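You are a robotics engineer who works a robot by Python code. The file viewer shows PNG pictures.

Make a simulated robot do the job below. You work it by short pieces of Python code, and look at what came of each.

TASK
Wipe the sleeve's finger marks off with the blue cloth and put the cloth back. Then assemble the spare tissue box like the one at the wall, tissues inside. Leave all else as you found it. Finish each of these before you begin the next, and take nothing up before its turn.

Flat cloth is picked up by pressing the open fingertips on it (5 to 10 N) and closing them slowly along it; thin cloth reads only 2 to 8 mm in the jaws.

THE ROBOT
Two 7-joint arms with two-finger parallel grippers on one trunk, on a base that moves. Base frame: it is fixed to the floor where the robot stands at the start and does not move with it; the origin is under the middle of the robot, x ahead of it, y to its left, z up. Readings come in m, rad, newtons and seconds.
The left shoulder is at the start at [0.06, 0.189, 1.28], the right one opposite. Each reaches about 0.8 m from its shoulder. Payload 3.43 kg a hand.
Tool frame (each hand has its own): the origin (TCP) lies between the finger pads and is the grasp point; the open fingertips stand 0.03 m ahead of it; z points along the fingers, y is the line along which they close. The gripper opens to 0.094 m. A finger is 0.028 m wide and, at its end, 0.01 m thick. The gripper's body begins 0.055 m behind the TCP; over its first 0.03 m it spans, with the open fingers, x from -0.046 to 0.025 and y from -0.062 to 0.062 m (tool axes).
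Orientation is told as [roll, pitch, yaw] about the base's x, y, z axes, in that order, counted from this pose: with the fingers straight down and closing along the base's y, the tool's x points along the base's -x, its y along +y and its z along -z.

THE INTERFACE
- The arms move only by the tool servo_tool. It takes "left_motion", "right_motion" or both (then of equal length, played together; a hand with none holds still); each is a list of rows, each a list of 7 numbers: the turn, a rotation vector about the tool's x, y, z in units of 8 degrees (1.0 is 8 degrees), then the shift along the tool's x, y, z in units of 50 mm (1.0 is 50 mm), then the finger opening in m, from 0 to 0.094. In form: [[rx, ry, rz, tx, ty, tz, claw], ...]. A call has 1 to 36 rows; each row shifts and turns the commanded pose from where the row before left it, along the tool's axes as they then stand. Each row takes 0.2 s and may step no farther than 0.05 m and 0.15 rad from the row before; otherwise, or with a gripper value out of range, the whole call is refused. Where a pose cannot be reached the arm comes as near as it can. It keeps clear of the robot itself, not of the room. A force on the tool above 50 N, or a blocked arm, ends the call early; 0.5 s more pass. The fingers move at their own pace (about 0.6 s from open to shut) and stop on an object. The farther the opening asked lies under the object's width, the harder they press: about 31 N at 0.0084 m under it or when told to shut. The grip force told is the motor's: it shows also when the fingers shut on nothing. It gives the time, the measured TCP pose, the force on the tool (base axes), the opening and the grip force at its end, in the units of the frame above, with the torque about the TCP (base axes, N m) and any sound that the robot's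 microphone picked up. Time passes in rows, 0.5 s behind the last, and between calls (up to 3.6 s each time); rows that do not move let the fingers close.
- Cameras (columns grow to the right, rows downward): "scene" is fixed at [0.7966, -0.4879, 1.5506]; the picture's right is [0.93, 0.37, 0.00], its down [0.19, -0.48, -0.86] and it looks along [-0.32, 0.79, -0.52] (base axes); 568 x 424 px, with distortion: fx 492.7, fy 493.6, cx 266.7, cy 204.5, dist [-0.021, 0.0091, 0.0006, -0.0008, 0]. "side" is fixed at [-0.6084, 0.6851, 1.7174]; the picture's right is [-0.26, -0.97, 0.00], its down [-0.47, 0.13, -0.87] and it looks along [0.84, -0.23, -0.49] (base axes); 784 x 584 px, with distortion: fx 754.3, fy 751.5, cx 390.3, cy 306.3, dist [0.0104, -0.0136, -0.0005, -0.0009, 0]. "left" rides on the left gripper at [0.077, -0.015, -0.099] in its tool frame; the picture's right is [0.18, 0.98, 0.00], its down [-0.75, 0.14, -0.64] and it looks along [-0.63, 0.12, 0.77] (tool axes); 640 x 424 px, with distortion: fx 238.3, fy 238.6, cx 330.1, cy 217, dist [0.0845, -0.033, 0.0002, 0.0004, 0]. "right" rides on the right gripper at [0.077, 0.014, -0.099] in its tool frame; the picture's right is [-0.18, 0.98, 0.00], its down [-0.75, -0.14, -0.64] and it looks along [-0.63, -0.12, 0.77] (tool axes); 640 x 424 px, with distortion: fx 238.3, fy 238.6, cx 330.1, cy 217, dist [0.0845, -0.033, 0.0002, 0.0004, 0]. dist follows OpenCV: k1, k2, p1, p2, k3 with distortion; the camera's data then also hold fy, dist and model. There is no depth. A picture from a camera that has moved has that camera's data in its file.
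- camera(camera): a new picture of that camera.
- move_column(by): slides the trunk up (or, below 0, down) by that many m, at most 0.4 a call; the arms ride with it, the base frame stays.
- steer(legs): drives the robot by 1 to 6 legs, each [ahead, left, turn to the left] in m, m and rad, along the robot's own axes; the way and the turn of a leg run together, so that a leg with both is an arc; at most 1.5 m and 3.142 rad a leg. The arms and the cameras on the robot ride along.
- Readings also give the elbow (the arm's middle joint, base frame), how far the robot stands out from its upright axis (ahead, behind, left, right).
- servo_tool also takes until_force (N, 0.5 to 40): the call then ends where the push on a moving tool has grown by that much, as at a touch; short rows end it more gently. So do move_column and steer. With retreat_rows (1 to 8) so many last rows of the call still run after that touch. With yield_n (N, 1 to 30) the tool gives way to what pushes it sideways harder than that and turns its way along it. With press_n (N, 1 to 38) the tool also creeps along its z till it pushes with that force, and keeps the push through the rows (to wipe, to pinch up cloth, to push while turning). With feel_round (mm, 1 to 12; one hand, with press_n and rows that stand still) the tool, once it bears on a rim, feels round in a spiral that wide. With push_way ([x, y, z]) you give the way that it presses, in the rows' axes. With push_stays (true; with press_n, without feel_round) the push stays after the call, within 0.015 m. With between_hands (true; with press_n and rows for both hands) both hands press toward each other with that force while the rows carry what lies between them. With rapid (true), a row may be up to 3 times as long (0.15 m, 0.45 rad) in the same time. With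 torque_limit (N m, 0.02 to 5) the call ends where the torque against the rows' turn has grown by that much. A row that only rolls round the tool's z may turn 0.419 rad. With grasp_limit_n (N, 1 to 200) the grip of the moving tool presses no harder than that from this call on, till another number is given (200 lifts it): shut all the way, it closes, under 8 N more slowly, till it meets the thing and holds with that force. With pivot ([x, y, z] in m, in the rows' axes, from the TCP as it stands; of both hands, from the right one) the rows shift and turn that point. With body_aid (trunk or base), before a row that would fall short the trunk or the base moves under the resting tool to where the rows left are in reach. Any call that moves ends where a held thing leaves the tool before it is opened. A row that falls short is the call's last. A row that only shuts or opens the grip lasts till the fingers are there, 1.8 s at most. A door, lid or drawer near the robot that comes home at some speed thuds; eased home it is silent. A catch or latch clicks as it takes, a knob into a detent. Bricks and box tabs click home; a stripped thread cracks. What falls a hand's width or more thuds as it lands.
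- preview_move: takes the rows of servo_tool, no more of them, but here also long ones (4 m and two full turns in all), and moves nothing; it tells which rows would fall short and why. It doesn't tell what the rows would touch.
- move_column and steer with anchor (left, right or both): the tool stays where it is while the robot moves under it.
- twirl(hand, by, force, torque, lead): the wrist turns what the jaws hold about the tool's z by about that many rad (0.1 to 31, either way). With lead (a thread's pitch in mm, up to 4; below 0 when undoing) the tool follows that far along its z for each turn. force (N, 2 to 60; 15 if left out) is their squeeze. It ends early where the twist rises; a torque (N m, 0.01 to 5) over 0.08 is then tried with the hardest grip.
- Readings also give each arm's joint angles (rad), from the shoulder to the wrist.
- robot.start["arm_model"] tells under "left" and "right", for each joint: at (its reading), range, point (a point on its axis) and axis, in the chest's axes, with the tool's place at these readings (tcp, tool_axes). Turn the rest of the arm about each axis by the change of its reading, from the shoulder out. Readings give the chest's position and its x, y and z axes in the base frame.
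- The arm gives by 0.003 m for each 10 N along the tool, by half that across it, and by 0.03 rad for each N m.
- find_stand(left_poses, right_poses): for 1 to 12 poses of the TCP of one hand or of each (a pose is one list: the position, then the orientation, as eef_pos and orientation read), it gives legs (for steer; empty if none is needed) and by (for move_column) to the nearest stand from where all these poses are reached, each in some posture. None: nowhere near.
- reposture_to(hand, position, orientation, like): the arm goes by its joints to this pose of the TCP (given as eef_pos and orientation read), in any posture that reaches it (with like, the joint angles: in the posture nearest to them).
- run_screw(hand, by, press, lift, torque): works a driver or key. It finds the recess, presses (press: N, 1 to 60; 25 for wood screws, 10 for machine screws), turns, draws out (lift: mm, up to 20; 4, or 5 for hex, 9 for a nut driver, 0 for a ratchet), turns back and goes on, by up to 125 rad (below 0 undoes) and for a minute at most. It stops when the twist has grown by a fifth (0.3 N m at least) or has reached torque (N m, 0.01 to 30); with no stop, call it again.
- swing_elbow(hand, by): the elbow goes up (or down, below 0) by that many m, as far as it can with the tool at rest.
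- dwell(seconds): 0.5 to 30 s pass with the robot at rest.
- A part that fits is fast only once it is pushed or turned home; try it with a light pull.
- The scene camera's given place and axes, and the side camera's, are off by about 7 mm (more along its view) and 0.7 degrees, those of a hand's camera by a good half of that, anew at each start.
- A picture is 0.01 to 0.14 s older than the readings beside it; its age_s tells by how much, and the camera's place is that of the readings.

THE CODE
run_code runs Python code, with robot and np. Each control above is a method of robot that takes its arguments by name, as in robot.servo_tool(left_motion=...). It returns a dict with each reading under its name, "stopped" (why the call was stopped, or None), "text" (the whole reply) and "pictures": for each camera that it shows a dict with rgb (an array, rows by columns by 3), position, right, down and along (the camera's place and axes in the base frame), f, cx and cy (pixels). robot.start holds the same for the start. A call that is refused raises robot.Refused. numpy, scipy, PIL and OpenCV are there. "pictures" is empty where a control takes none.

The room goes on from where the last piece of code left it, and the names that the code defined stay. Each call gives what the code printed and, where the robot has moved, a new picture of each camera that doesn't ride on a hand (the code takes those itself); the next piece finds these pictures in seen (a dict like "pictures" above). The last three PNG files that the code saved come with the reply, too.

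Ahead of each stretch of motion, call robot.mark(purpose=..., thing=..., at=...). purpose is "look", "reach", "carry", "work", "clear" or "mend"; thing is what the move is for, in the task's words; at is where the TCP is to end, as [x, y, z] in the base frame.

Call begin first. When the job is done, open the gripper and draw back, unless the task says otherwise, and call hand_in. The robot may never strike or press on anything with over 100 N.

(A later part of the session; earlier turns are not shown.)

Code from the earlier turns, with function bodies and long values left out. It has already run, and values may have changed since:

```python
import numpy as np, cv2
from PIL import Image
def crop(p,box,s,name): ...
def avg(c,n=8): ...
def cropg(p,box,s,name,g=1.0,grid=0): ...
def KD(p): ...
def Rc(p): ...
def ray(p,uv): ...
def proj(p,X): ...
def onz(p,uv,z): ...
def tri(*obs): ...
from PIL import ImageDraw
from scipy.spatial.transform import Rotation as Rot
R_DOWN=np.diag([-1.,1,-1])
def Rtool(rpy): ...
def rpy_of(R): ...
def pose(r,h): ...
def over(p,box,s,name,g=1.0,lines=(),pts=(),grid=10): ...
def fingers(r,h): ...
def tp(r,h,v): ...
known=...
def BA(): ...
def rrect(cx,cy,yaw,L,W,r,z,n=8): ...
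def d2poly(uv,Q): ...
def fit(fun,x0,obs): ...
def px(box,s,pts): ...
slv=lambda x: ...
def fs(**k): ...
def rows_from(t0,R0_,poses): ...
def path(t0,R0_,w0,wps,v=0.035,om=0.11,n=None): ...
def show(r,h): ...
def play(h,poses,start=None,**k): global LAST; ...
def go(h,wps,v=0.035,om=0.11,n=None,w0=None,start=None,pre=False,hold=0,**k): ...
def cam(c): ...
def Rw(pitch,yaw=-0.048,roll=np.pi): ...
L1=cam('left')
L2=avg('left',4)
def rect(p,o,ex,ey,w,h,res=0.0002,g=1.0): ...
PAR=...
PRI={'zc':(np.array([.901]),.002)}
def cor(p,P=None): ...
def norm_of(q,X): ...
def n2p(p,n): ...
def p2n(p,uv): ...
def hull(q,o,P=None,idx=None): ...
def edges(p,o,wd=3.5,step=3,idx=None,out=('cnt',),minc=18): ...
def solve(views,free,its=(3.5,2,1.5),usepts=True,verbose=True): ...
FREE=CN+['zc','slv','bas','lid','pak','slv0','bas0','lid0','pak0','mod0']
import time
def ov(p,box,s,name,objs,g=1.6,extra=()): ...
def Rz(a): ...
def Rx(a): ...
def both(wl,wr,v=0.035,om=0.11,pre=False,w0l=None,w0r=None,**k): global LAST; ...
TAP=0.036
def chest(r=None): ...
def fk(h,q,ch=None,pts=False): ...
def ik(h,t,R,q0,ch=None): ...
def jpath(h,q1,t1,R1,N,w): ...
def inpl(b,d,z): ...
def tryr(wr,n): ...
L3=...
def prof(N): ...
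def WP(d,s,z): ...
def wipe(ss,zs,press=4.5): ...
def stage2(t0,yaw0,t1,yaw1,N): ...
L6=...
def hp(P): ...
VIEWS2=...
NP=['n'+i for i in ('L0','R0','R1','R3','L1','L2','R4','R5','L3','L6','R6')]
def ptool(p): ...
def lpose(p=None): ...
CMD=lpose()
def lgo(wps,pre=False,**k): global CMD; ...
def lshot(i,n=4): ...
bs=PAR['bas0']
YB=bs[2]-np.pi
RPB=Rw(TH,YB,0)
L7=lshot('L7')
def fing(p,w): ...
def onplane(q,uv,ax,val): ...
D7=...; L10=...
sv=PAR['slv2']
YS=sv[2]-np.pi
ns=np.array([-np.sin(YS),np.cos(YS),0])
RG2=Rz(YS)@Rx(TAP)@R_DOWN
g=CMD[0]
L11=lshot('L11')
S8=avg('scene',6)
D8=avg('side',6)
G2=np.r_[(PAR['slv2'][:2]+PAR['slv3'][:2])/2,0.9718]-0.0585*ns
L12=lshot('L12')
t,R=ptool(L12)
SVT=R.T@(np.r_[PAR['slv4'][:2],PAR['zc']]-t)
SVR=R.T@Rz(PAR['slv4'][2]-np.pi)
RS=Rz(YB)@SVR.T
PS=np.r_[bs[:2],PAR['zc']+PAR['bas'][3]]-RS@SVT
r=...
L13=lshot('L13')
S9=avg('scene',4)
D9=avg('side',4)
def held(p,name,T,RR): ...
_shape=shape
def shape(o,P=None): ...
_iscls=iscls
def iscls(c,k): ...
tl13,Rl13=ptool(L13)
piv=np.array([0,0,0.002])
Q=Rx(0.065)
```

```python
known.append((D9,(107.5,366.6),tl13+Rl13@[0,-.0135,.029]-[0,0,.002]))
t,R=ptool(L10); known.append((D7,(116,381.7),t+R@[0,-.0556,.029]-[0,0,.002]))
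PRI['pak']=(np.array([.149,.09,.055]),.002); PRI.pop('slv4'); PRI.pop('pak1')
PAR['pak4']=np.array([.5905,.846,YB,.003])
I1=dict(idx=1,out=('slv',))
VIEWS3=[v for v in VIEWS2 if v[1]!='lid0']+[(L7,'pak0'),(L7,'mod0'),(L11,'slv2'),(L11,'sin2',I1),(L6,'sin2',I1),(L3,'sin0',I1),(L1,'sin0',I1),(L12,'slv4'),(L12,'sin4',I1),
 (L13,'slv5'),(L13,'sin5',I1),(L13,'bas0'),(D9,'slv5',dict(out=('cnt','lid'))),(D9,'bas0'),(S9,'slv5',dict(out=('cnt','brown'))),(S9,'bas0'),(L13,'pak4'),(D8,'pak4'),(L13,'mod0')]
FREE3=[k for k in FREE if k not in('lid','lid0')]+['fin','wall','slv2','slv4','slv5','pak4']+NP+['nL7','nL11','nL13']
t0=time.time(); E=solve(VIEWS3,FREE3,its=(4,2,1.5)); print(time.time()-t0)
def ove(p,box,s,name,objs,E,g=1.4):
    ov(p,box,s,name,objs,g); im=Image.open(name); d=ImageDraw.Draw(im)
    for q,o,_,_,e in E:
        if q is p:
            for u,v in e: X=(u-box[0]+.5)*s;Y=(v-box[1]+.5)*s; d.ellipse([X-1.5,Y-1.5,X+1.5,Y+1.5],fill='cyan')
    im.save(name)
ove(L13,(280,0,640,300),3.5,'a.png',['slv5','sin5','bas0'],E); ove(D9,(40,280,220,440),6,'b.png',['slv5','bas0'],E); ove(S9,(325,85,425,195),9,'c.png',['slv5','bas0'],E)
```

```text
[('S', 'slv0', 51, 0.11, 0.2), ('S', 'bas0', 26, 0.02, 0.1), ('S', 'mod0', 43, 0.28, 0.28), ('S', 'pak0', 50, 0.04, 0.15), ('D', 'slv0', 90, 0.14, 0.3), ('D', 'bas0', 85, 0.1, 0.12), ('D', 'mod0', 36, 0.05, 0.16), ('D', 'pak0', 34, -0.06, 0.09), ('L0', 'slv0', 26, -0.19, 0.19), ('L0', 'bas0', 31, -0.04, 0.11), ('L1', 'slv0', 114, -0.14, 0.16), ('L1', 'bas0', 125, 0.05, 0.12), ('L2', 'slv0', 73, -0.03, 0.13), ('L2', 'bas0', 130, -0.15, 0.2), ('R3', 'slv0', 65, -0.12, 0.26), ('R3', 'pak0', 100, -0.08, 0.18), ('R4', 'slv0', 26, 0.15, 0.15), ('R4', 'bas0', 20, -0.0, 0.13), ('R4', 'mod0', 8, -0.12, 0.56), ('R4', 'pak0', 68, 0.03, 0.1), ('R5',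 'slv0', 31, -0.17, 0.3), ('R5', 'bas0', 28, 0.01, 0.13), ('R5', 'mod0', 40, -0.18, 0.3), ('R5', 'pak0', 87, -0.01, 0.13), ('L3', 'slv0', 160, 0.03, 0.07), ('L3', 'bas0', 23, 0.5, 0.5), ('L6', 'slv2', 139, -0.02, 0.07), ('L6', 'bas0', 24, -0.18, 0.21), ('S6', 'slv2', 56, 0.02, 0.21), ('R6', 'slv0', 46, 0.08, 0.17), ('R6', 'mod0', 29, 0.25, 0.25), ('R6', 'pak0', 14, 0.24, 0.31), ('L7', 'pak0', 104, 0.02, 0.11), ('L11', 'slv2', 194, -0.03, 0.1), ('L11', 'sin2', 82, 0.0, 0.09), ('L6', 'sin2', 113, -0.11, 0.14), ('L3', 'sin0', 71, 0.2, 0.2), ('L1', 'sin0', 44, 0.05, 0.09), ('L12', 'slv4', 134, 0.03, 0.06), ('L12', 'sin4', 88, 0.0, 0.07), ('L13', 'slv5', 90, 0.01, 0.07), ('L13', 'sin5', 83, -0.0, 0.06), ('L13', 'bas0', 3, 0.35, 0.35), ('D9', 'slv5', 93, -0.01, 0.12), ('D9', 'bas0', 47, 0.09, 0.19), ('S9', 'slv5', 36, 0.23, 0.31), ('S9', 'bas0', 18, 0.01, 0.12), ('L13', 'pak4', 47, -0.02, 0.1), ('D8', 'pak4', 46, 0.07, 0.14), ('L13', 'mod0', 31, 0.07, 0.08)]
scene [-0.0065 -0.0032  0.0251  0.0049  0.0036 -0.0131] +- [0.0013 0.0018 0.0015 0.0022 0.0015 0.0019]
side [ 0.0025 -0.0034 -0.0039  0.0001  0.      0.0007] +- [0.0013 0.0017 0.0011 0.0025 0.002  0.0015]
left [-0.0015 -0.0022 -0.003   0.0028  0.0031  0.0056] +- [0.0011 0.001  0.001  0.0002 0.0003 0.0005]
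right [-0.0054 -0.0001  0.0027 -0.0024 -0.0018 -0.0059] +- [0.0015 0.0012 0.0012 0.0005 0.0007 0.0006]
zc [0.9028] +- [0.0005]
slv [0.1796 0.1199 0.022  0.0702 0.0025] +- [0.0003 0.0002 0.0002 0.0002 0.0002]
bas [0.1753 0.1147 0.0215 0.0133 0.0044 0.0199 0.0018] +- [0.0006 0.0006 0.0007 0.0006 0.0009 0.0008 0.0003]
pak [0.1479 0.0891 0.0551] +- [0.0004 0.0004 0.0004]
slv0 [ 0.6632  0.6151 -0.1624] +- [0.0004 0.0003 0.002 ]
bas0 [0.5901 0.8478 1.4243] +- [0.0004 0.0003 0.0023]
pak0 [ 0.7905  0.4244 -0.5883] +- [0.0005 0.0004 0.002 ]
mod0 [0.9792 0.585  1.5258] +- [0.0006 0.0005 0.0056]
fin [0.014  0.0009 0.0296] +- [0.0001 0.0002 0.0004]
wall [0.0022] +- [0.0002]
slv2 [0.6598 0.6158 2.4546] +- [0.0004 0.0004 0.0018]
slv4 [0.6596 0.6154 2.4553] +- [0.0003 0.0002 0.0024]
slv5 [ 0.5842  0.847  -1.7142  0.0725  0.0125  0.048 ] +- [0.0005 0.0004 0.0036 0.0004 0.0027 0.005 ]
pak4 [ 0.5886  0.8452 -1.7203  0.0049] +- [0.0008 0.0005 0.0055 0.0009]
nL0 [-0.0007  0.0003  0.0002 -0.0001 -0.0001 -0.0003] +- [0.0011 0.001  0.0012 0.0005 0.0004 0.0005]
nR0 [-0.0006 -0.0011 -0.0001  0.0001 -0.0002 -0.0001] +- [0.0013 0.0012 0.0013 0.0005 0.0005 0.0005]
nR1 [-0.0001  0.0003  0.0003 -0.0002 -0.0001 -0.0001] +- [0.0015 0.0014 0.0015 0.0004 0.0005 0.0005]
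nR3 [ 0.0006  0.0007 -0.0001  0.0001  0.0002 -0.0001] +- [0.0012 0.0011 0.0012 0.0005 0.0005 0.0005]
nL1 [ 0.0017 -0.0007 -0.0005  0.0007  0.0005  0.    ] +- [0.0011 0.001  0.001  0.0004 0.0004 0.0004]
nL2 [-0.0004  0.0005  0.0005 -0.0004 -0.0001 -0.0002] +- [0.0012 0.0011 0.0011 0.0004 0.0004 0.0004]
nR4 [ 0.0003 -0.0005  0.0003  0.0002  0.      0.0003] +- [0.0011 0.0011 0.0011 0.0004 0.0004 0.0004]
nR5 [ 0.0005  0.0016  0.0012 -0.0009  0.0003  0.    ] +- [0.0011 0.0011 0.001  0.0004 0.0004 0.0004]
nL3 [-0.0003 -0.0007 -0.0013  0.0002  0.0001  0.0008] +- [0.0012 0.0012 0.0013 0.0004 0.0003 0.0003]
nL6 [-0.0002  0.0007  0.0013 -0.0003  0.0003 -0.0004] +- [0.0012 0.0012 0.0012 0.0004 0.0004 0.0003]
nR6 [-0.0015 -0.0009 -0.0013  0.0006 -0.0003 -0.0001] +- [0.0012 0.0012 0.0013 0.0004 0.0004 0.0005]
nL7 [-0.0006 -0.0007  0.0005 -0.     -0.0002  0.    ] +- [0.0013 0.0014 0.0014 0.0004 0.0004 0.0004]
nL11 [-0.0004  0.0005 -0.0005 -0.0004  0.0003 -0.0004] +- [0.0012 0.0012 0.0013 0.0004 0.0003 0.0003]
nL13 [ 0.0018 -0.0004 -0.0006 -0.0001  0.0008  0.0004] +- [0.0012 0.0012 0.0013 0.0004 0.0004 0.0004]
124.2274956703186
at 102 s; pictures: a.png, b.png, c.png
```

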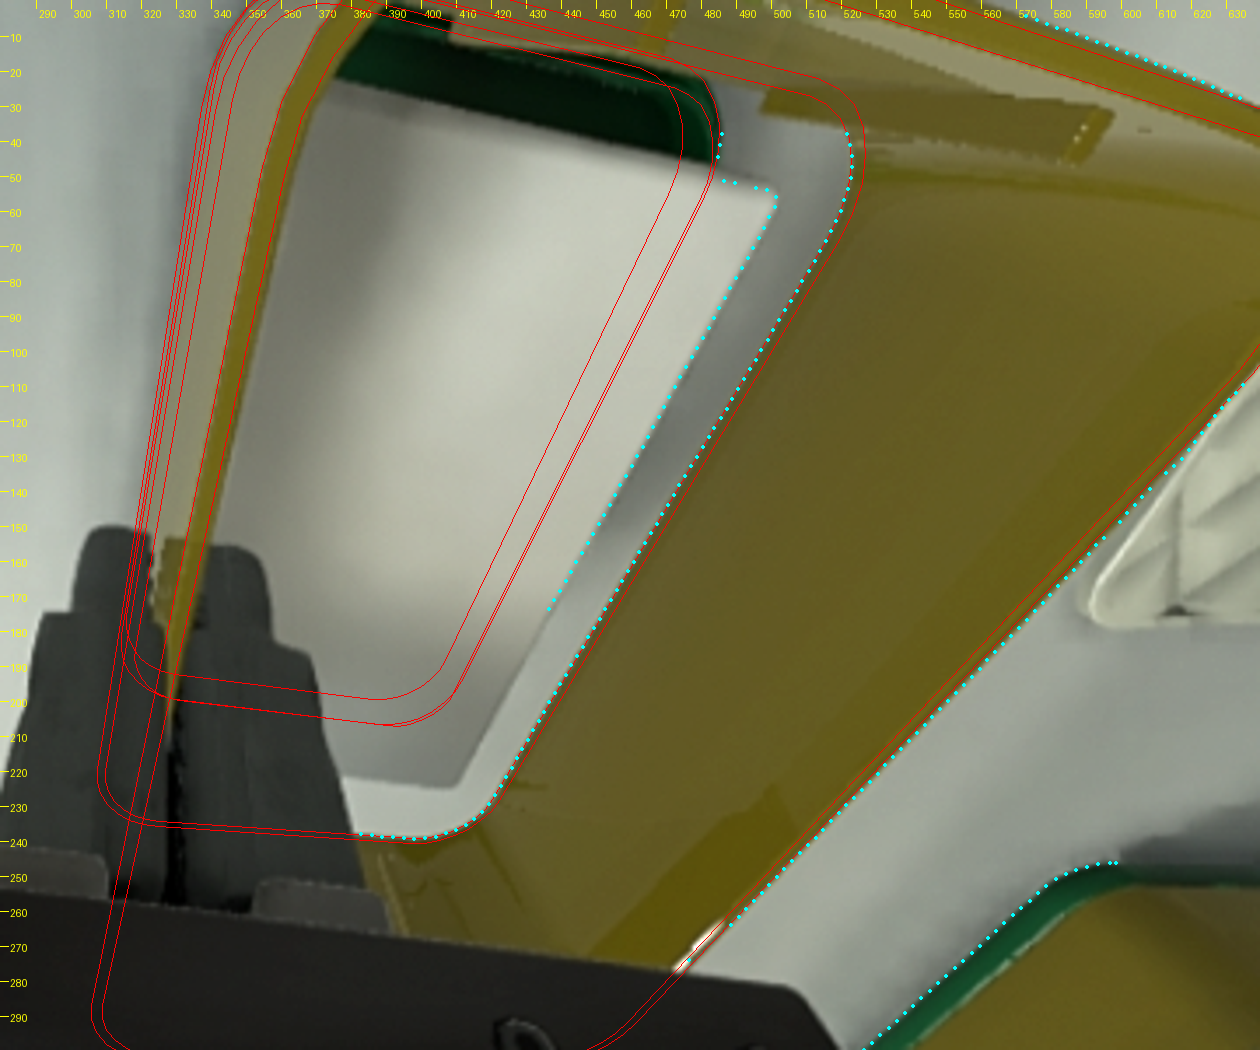

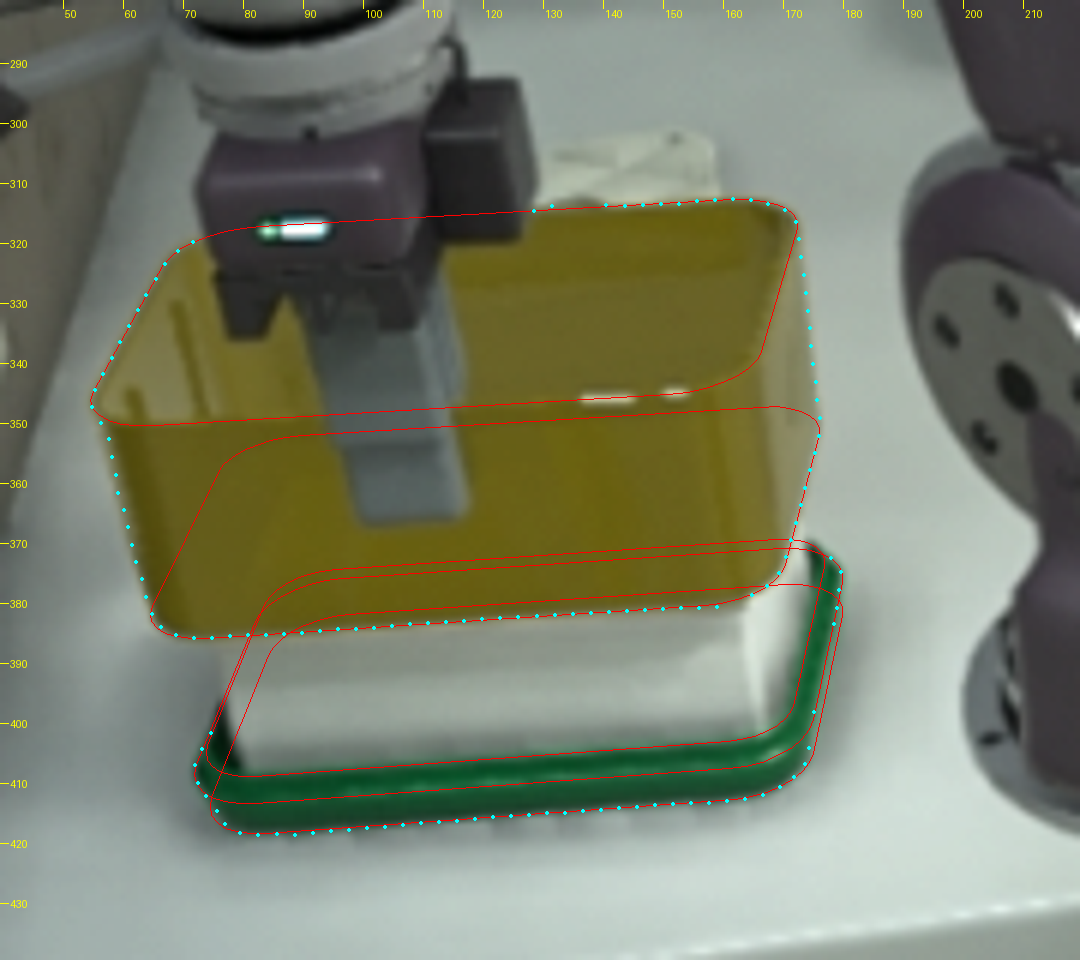

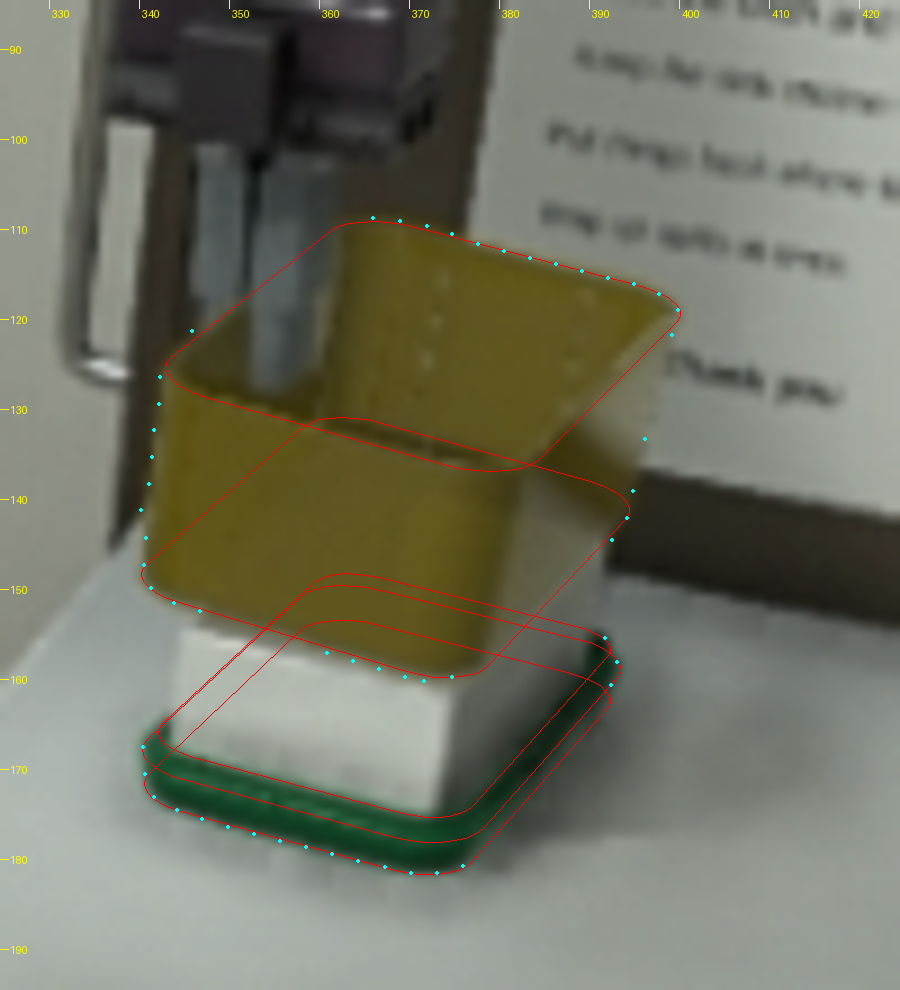

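```python
bs=PAR['bas0']; YB=bs[2]-np.pi; eb=np.array([np.cos(YB),np.sin(YB),0]); nb=np.array([-eb[1],eb[0],0]); ZC=PAR['zc'][0]
def objpose(x): return np.array([x[0],x[1],ZC+x[3]]),Rot.from_rotvec([x[4],x[5],0]).as_matrix()@Rz(x[2])
def moveobj(x,c1,M1):
    c0,M0=objpose(x); Q=M1@M0.T; return c1+Q@(CMD[0]-c0),Q@CMD[1]
def rel(x,b):
    c,M=objpose(x); d=c-np.r_[b[:2],ZC]; rv=np.r_[x[4:6],0]
    print('along %.1f across %.1f z %.1f mm, yaw %.4f, tilt about long %.4f, about short %.4f'%(d@eb*1e3,d@nb*1e3,d[2]*1e3,(x[2]-b[2]+np.pi/2)%np.pi-np.pi/2,rv@eb,rv@nb))
rel(PAR['slv5'],bs)
MT=Rz(YB)@Rx(-0.04)
t1,R1_=moveobj(PAR['slv5'],np.r_[bs[:2],ZC+0.0265]+0.001*nb,MT)
c0,M0=objpose(PAR['slv5']); t,R=ptool(L13); SVT=R.T@(c0-t); SVR=R.T@M0
r=lgo([(t1+[0,0,.036],R1_,0),(t1,R1_,0)],v=0.008)
L14=lshot('L14'); S10=avg('scene',6); S10['id']='S10'; D10=avg('side',6); D10['id']='D10'
held(L14,'slv6',SVT,SVR); rel(PAR['slv6'],bs)
PAR['bas1']=bs.copy(); PRI['bas1']=(bs.copy(),np.array([.0003,.0003,.002]))
E=solve([(L14,'slv6'),(L14,'sin6',I1),(L14,'pak4',dict(out=('cnt','slv','bas'))),(L14,'mod0'),(D10,'slv6',dict(out=('cnt','lid'))),(D10,'bas1'),(S10,'slv6',dict(out=('cnt','brown'))),(S10,'bas1')],['slv6','bas1','nL14'],usepts=False)
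rel(PAR['slv6'],PAR['bas1'])
ove(L14,(280,0,640,300),3.5,'a.png',['slv6','sin6','bas1'],E); ove(D10,(40,300,220,440),6,'b.png',[],E); ove(S10,(325,100,425,195),9,'c.png',[],E)
```

```text
along 1.7 across -5.7 z 72.5 mm, yaw 0.0031, tilt about long -0.0493, about short 0.0054
left t 104.0 pos [0.5393, 0.8579, 1.0003] rpy [0.049, -0.007, -1.716] F [0.6, -0.5, -0.8] M [0.02, 0.05, -0.03] w 0.0071 g 30.8 q [0.737, 0.248, 0.625, 1.817, 0.101, 0.428, -2.498] stop None
    {"left joints allow a turn about the tool's z of": [0.524, -5.411]}
   meas-cmd [-0.6548 -1.5492 -0.0972] [-0.0015  0.0009  0.0043]
slv6 [ 0.5923  0.8442 -1.7137  0.0265 -0.0001  0.0438]
along 3.2 across 2.7 z 26.5 mm, yaw 0.0036, tilt about long -0.0433, about short -0.0065
[('L14', 'slv6', 69, -0.01, 0.04), ('L14', 'pak4', 133, 0.05, 0.17), ('L14', 'mod0', 40, 0.2, 0.22), ('D10', 'slv6', 52, 0.07, 0.14), ('D10', 'bas1', 40, 0.09, 0.17), ('S10', 'slv6', 26, -0.02, 0.12), ('S10', 'bas1', 15, 0.01, 0.11)]
slv6 [ 0.5911  0.8455 -1.7097  0.0275  0.0028  0.0534] +- [0.0008 0.0004 0.0091 0.0007 0.0062 0.0143]
bas1 [0.59   0.8478 1.4243] +- [0.0003 0.0003 0.002 ]
nL14 [ 0.0025 -0.0013 -0.002  -0.0004  0.0008 -0.    ] +- [0.001  0.0009 0.001  0.0003 0.0003 0.0003]
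along 2.1 across 1.4 z 27.5 mm, yaw 0.0076, tilt about long -0.0533, about short -0.0050
at 104 s; pictures: scene, side, a.png, b.png, c.png
```

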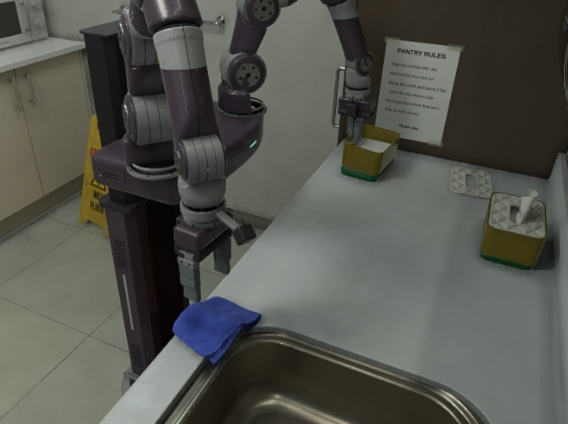

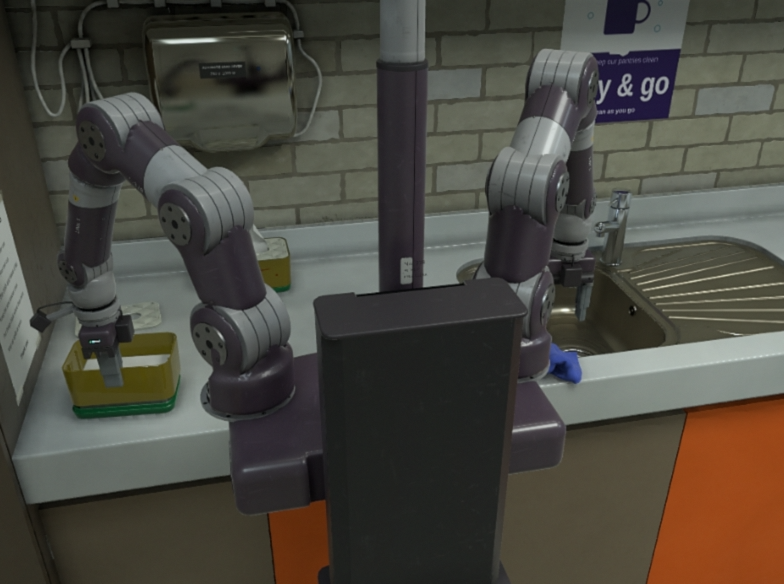

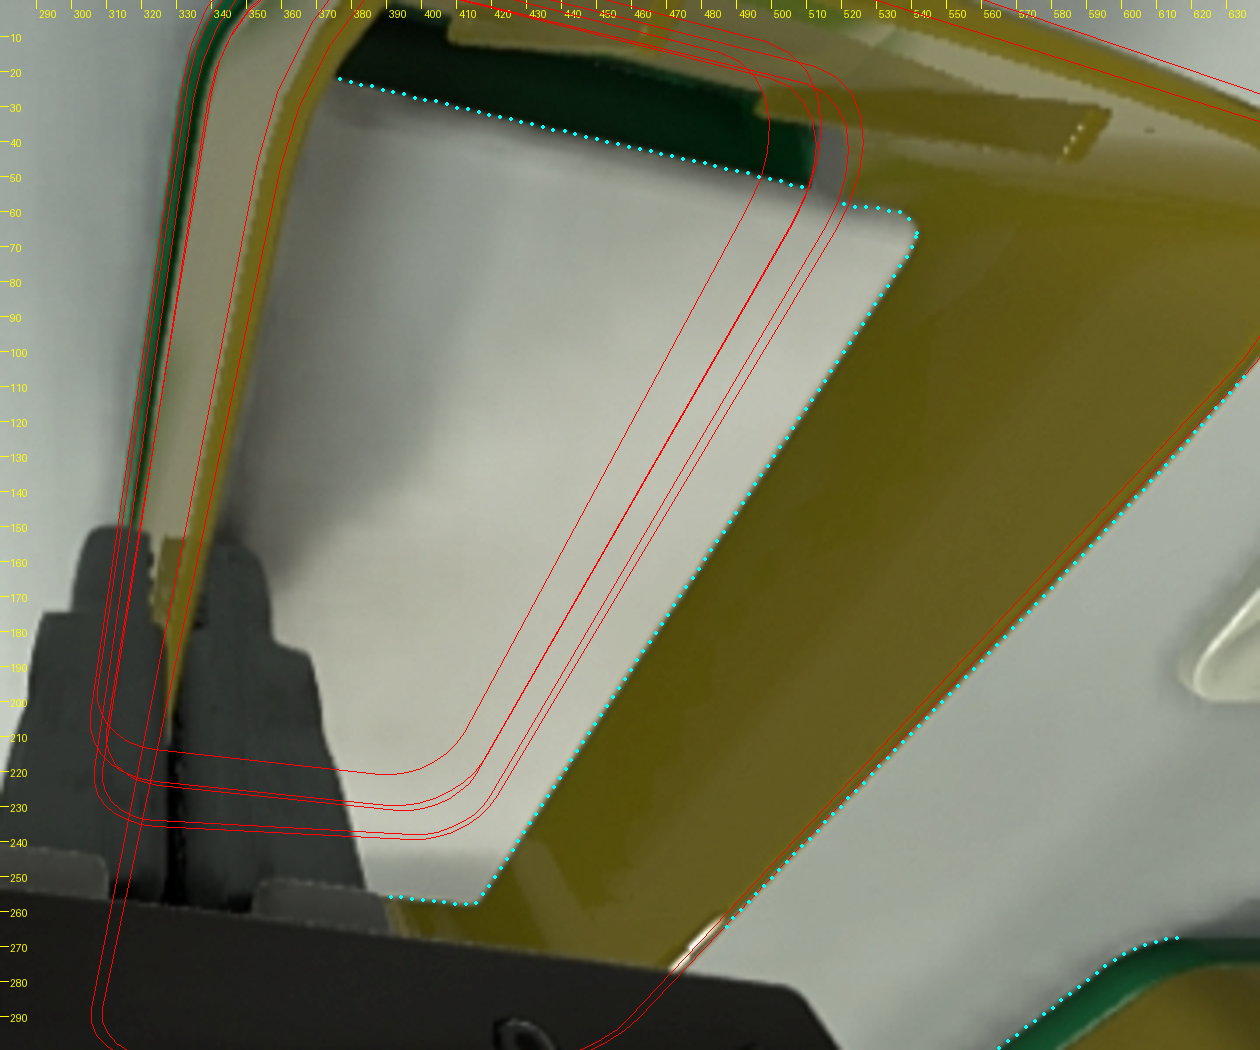

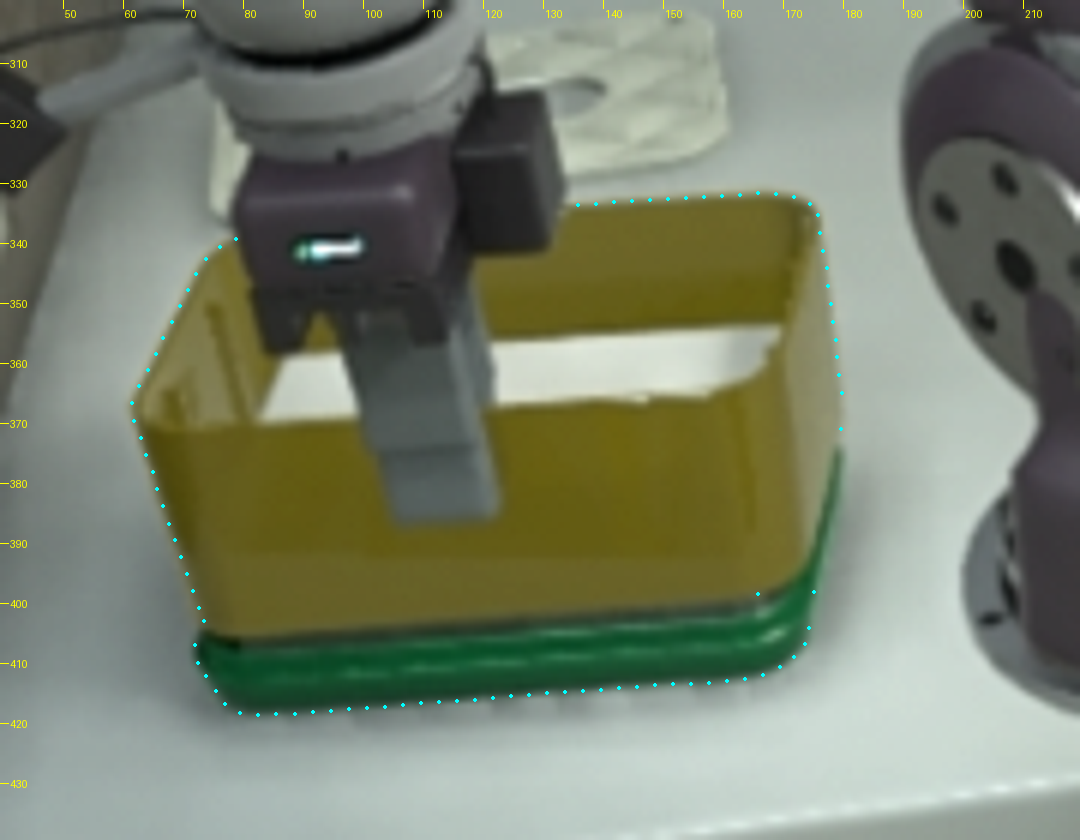

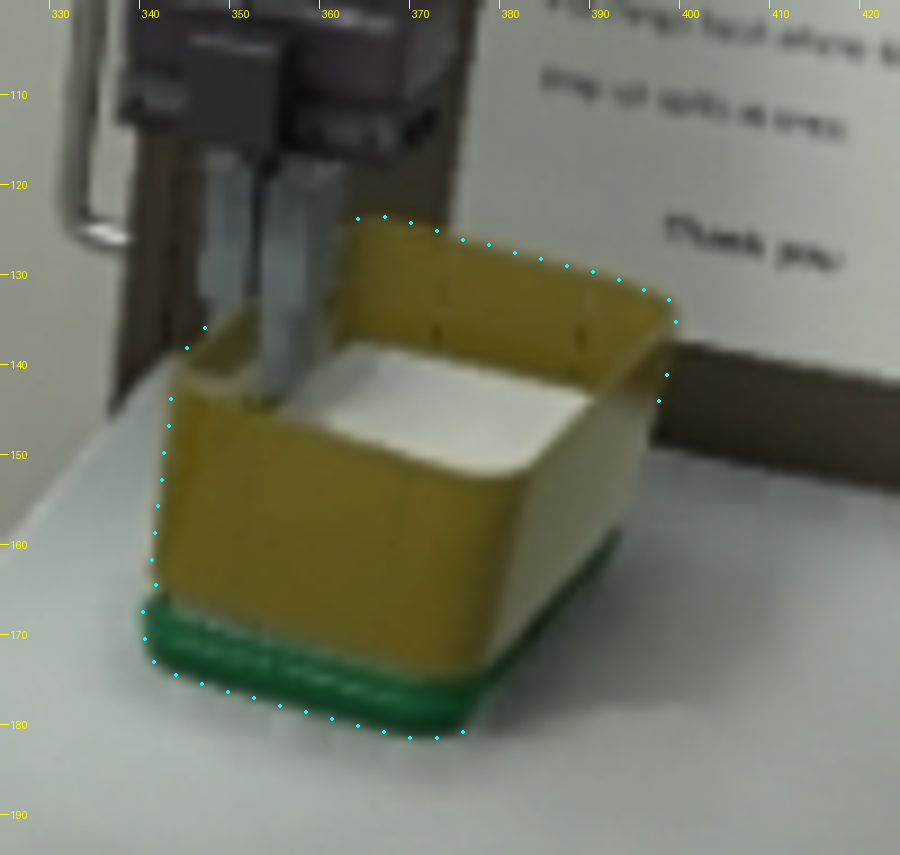

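```python
TIED={}
def campose(p,P=None):
    q=cor(p,P); return q['position'],Rc(q).T
def incam(p,x):
    c,M=objpose(x); t,R=campose(p); return R.T@(c-t),R.T@M
def tiedx(k,P=None):
    p,T,RR=TIED[k]; t,R=campose(p,P); c=t+R@T; M=R@RR; yaw=np.arctan2(M[1,0],M[0,0]); rv=Rot.from_matrix(M@Rz(-yaw)).as_rotvec(); return np.r_[c[:2],yaw,c[2]-ZC,rv[:2]]
_shape2=shape
def shape(o,P=None):
    P=P or PAR; k={'sin':'slv','slo':'lid'}.get(o[:3],o[:3])+o[3:]
    if k in TIED: P={**P,k:tiedx(k,P)}
    return _shape2(o,P)
SVC=incam(L13,PAR['slv5']); TIED['slv7']=(L14,*SVC)
PRI['nL14']=(np.zeros(6),np.array([.002]*3+[.001]*3))
E=solve([(L14,'bas0'),(L14,'mod0'),(D10,'slv7',dict(out=('cnt','lid'))),(S10,'slv7',dict(out=('cnt','brown')))],['nL14'],usepts=False); rel(tiedx('slv7'),bs)
E=solve([(L14,'bas0'),(L14,'pak4',dict(out=('cnt','slv','bas'))),(L14,'mod0'),(D10,'slv7',dict(out=('cnt','lid'))),(S10,'slv7',dict(out=('cnt','brown')))],['nL14'],usepts=False); rel(tiedx('slv7'),bs)
ove(L14,(300,0,400,160),7,'a.png',[],E,g=1.8);ove(L14,(300,0,400,160),7,'b.png',['slv7','sin7','bas0'],E,g=1.8)
ov(L2,(290,80,360,150),14,'c.png',['bas0'],g=2)
```

```text
[('L14', 'bas0', 42, 0.02, 0.11), ('L14', 'mod0', 39, 0.06, 0.13), ('D10', 'slv7', 53, -0.15, 0.22), ('S10', 'slv7', 25, 0.1, 0.16)]
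nL14 [ 0.0015 -0.0012 -0.0028 -0.      0.0003 -0.0009] +- [0.0015 0.0012 0.0013 0.0003 0.0005 0.0004]
along 2.0 across 2.7 z 27.2 mm, yaw 0.0024, tilt about long -0.0414, about short -0.0056
[('L14', 'bas0', 41, 0.1, 0.18), ('L14', 'pak4', 132, 0.08, 0.17), ('L14', 'mod0', 40, 0.14, 0.15), ('D10', 'slv7', 52, -0.08, 0.57), ('S10', 'slv7', 26, 0.14, 0.18)]
nL14 [ 0.0024 -0.0018 -0.0027 -0.0004  0.0007  0.0001] +- [0.0013 0.0011 0.001  0.0002 0.0003 0.0002]
along 3.1 across 2.7 z 26.8 mm, yaw 0.0028, tilt about long -0.0408, about short -0.0064
at 104 s; pictures: a.png, b.png, c.png
```

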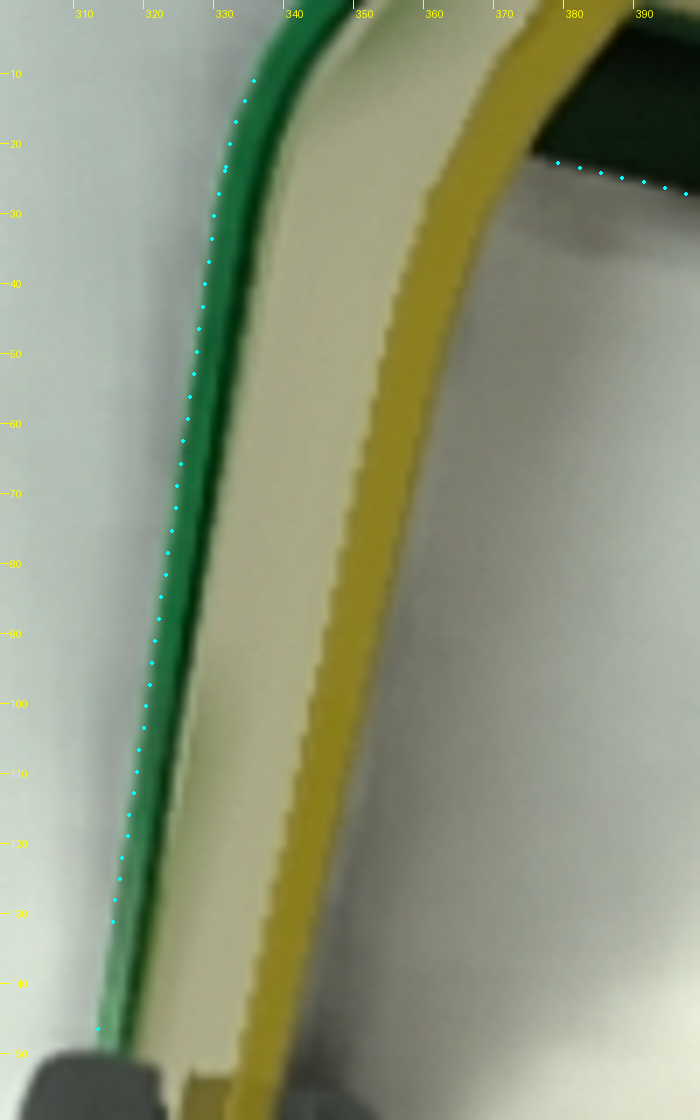

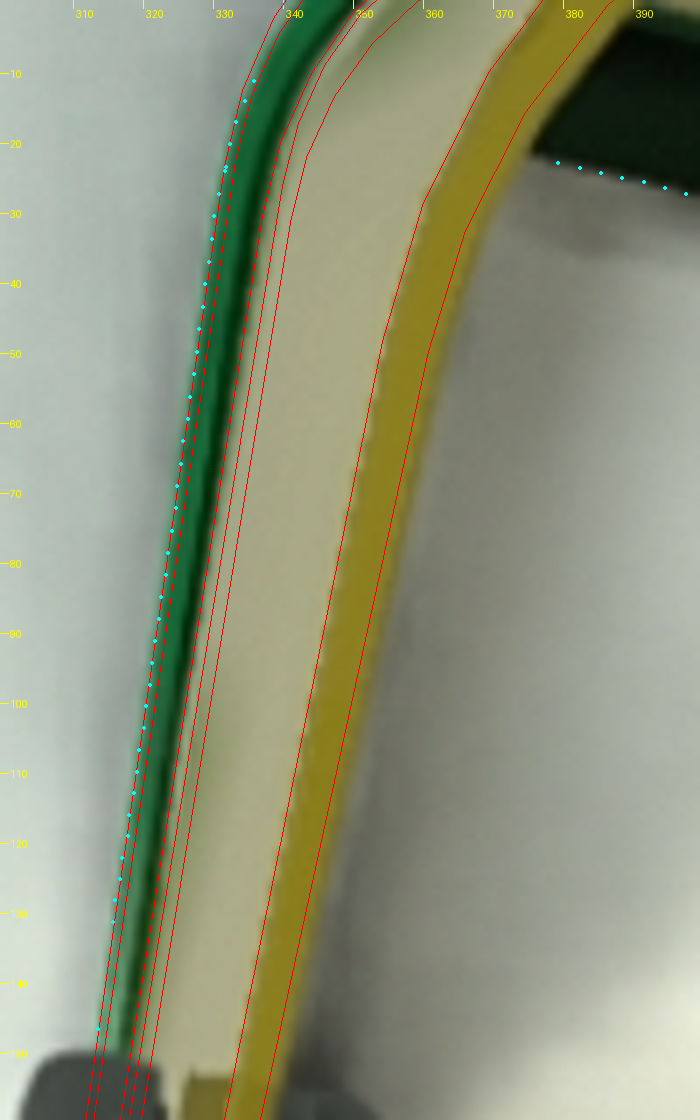

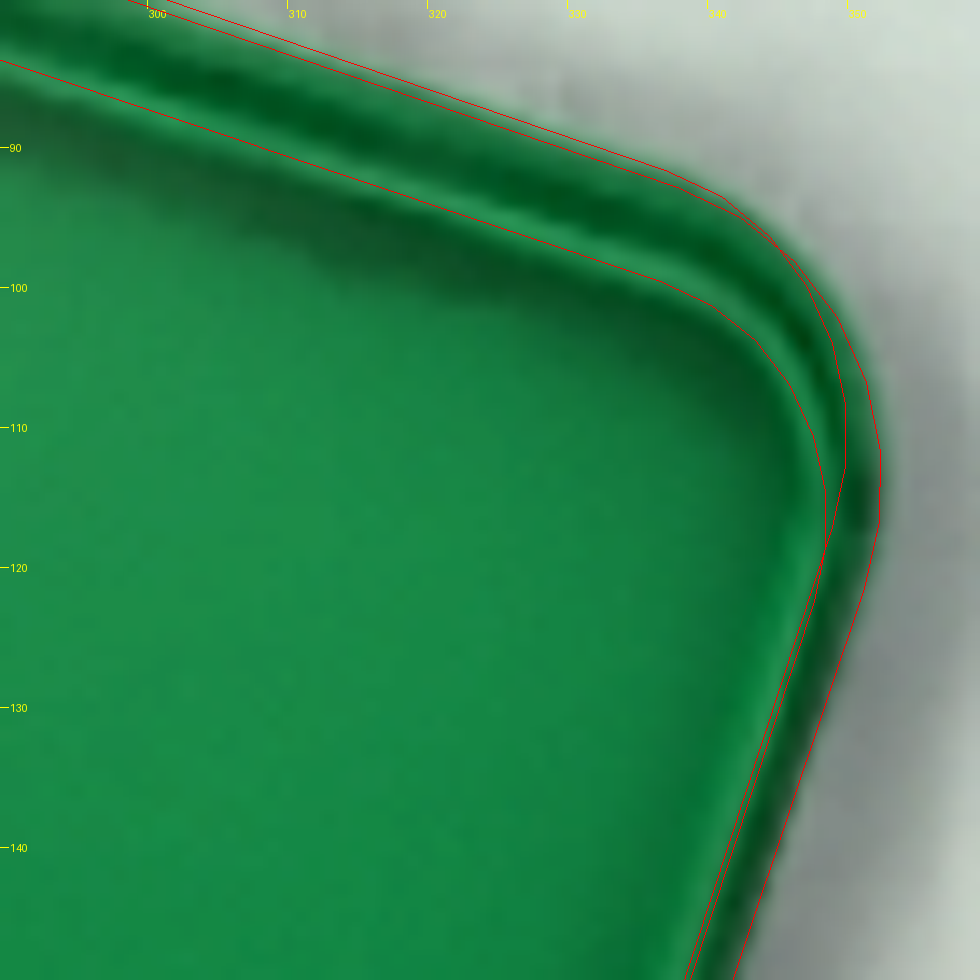

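```python
CNT=[20]
def meas_slv():
    CNT[0]+=1; i=CNT[0]; Lp=lshot('L%d'%i); Sp=avg('scene',6); Sp['id']='S%d'%i; Dp=avg('side',6); Dp['id']='D%d'%i; k='slv%d'%i
    TIED[k]=(Lp,*SVC); PAR['nL%d'%i]=np.zeros(6); PRI['nL%d'%i]=(np.zeros(6),np.array([.002]*3+[.001]*3))
    E=solve([(Lp,'bas0'),(Lp,'mod0'),(Dp,k,dict(out=('cnt','lid'))),(Sp,k,dict(out=('cnt','brown'))),(Lp,k),(Dp,'bas0')],['nL%d'%i],usepts=False); x=tiedx(k); rel(x,bs)
    ove(Lp,(280,0,640,300),3.5,'a.png',[k],[]); ove(Dp,(40,310,220,440),6,'b.png',[],[]); ove(Sp,(325,110,425,195),9,'c.png',[],[])
    return x,Lp,Sp,Dp
t1,R1_=moveobj(tiedx('slv7')+np.r_[-0.0009*eb[:2],0,0,0,0],np.r_[bs[:2],ZC+0.0232]+0.0006*nb,MT)
r=lgo([(t1,R1_,0)],n=3)
x,Lp,Sp,Dp=meas_slv()
```

```text
left t 105.0 pos [0.5364, 0.8606, 0.998] rpy [0.053, -0.002, -1.727] F [-0.3, 0.1, -0.7] M [0.01, 0.04, -0.01] w 0.0071 g 30.8 q [0.75, 0.248, 0.634, 1.819, 0.11, 0.41, -2.529] stop None
    {"left joints allow a turn about the tool's z of": [0.524, -5.411]}
   meas-cmd [-2.0534 -0.2579  0.7693] [-0.0032 -0.0036 -0.0039]
[('L21', 'mod0', 41, 0.06, 0.08), ('D21', 'slv21', 52, -0.17, 0.22), ('S21', 'slv21', 26, 0.02, 0.09), ('L21', 'slv21', 45, -0.56, 0.56), ('D21', 'bas0', 41, 0.09, 0.19)]
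nL21 [ 0.0019 -0.0024 -0.0012 -0.      0.001  -0.0003] +- [0.0016 0.0012 0.0014 0.0006 0.0005 0.0004]
along -0.7 across -0.7 z 24.5 mm, yaw -0.0070, tilt about long -0.0343, about short -0.0002
at 105 s; pictures: scene, side, a.png, b.png, c.png
```

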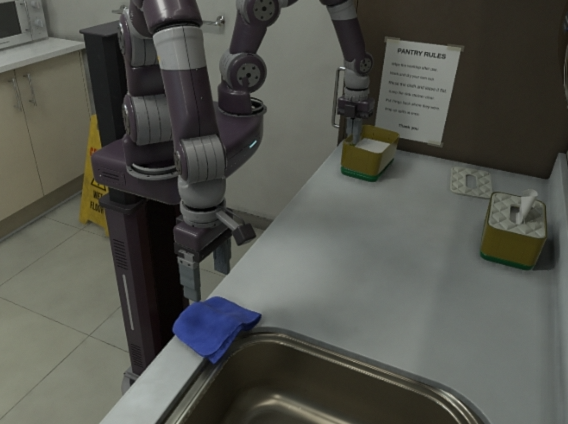

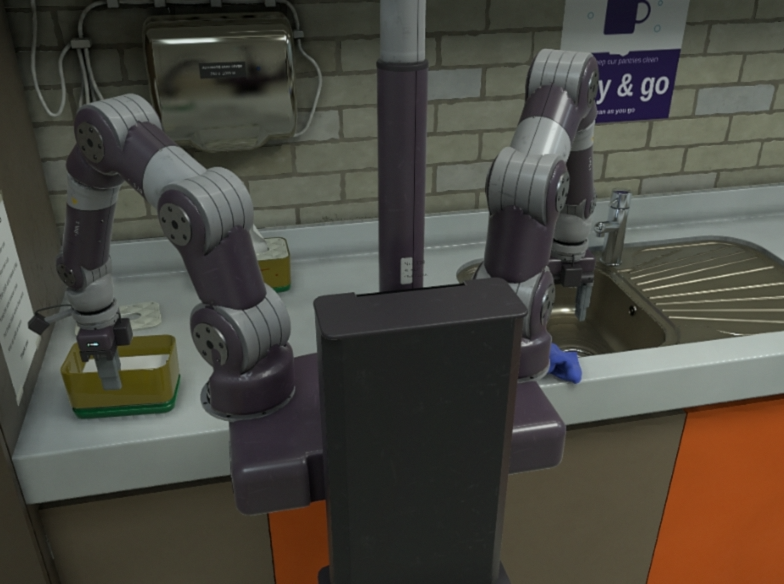

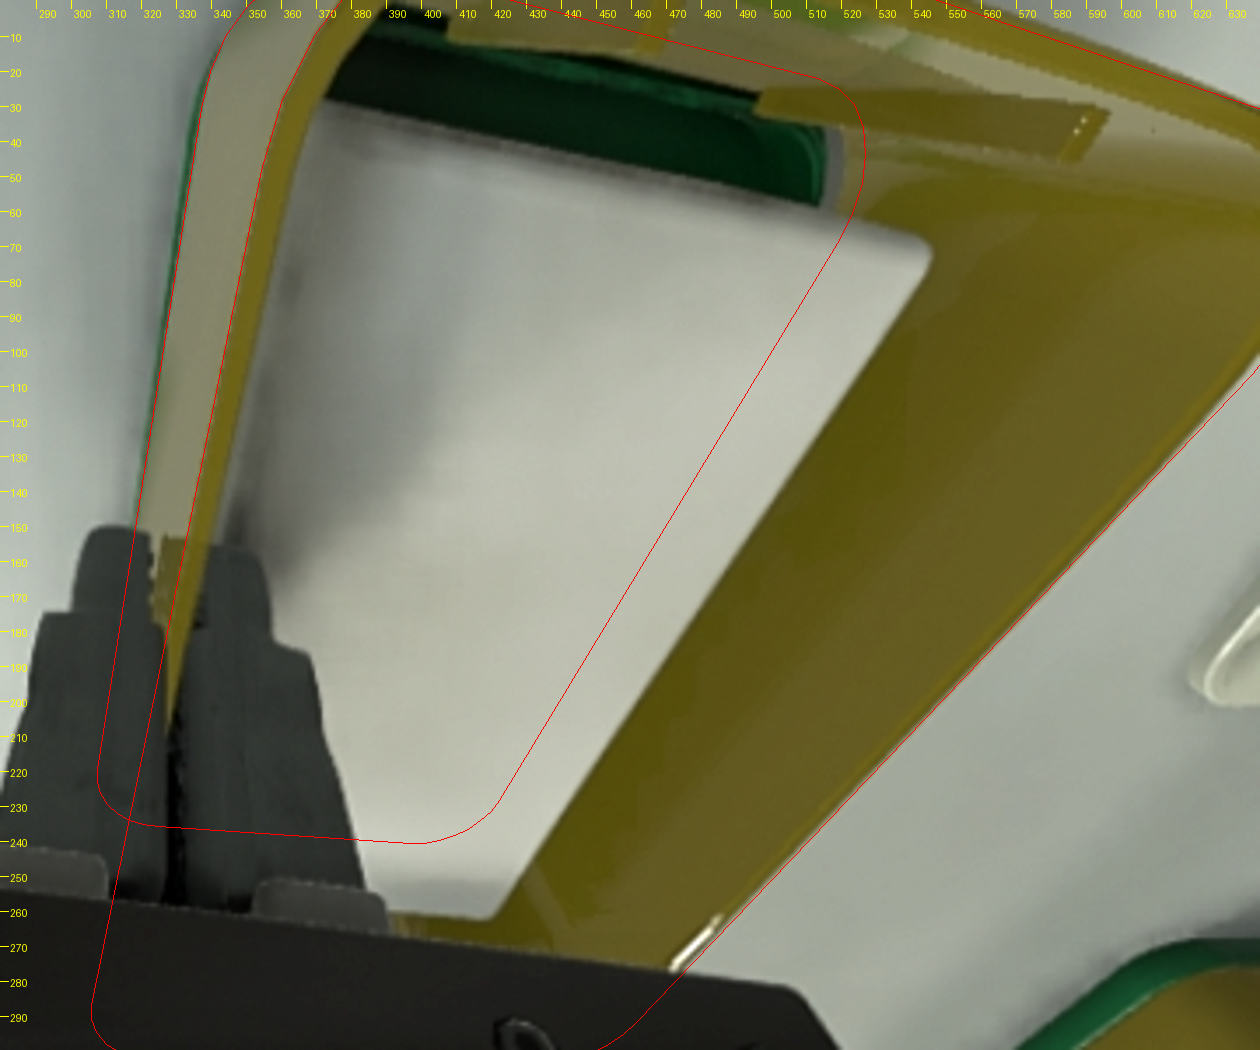

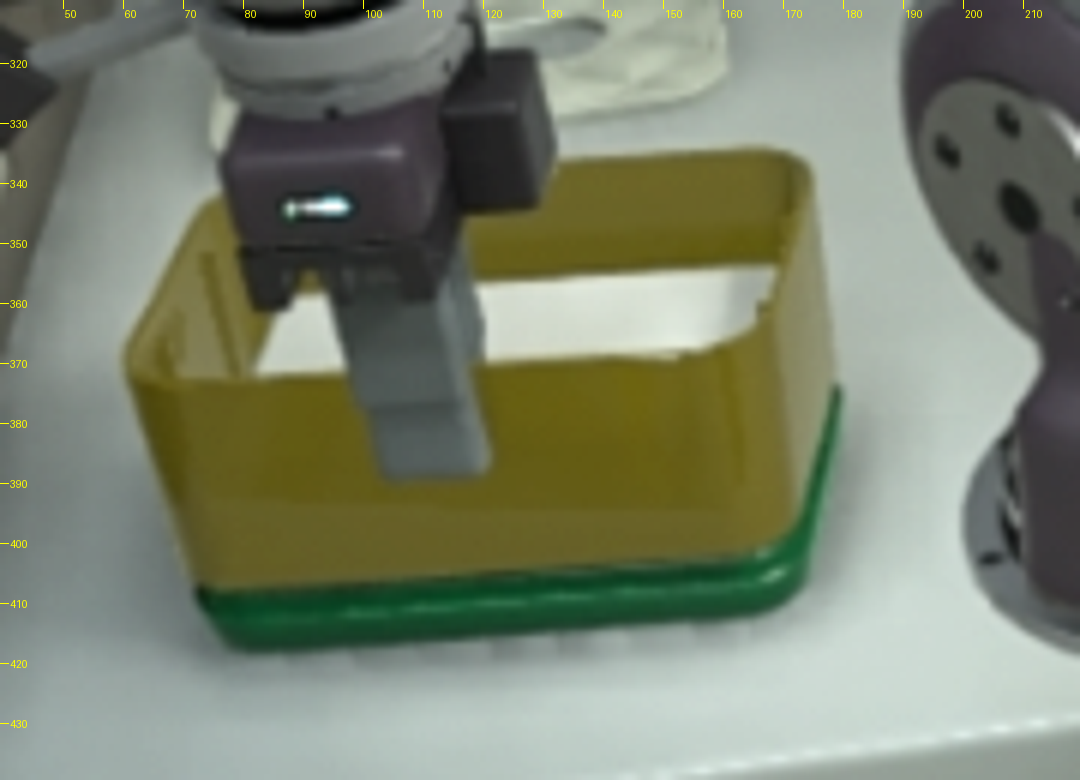

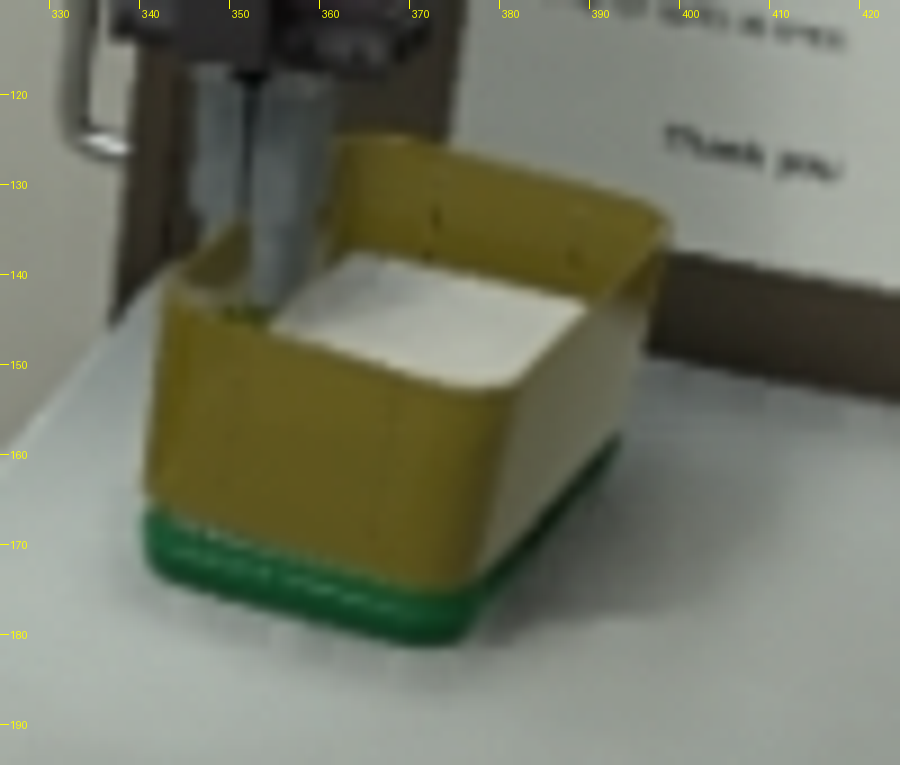

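```python
t1,R1_=moveobj(x,np.r_[bs[:2],ZC+0.023]+0.0002*nb,Rz(YB-0.002)@Rx(-0.037))
r=lgo([(t1,R1_,0),(t1-[0,0,.009],R1_,0)],v=0.0015,until_force=4)
x,Lp,Sp,Dp=meas_slv()
```

```text
left t 107.4 pos [0.5363, 0.8596, 0.9901] rpy [0.052, 0.005, -1.717] F [-0.3, 0.2, -0.9] M [0.01, 0.01, -0.03] w 0.0071 g 30.8 q [0.74, 0.262, 0.642, 1.815, 0.093, 0.387, -2.494] stop stopped in row 10 (left hand): the force on the tool changed by as much as was asked; the commanded pose now lies on the row's line, as far along as the tool got
    {"left joints allow a turn about the tool's z of": [0.524, -5.411], 'stopped in row 10 (left hand)': "the force on the tool changed by as much as was asked; the commanded pose now lies on the row's line, as far along as the tool got"}
[('L22', 'bas0', 11, -0.1, 0.1), ('L22', 'mod0', 44, -0.01, 0.07), ('D22', 'slv22', 50, 0.18, 0.37), ('S22', 'slv22', 26, -0.12, 0.23), ('L22', 'slv22', 23, 0.57, 0.57), ('D22', 'bas0', 36, -0.27, 0.27)]
nL22 [ 0.0009  0.0002 -0.0002  0.0001  0.0016 -0.0003] +- [0.0015 0.0012 0.0013 0.0003 0.0006 0.0004]
along -0.6 across -0.5 z 18.9 mm, yaw 0.0032, tilt about long -0.0410, about short 0.0077
at 107 s; pictures: scene, side, a.png, b.png, c.png
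```

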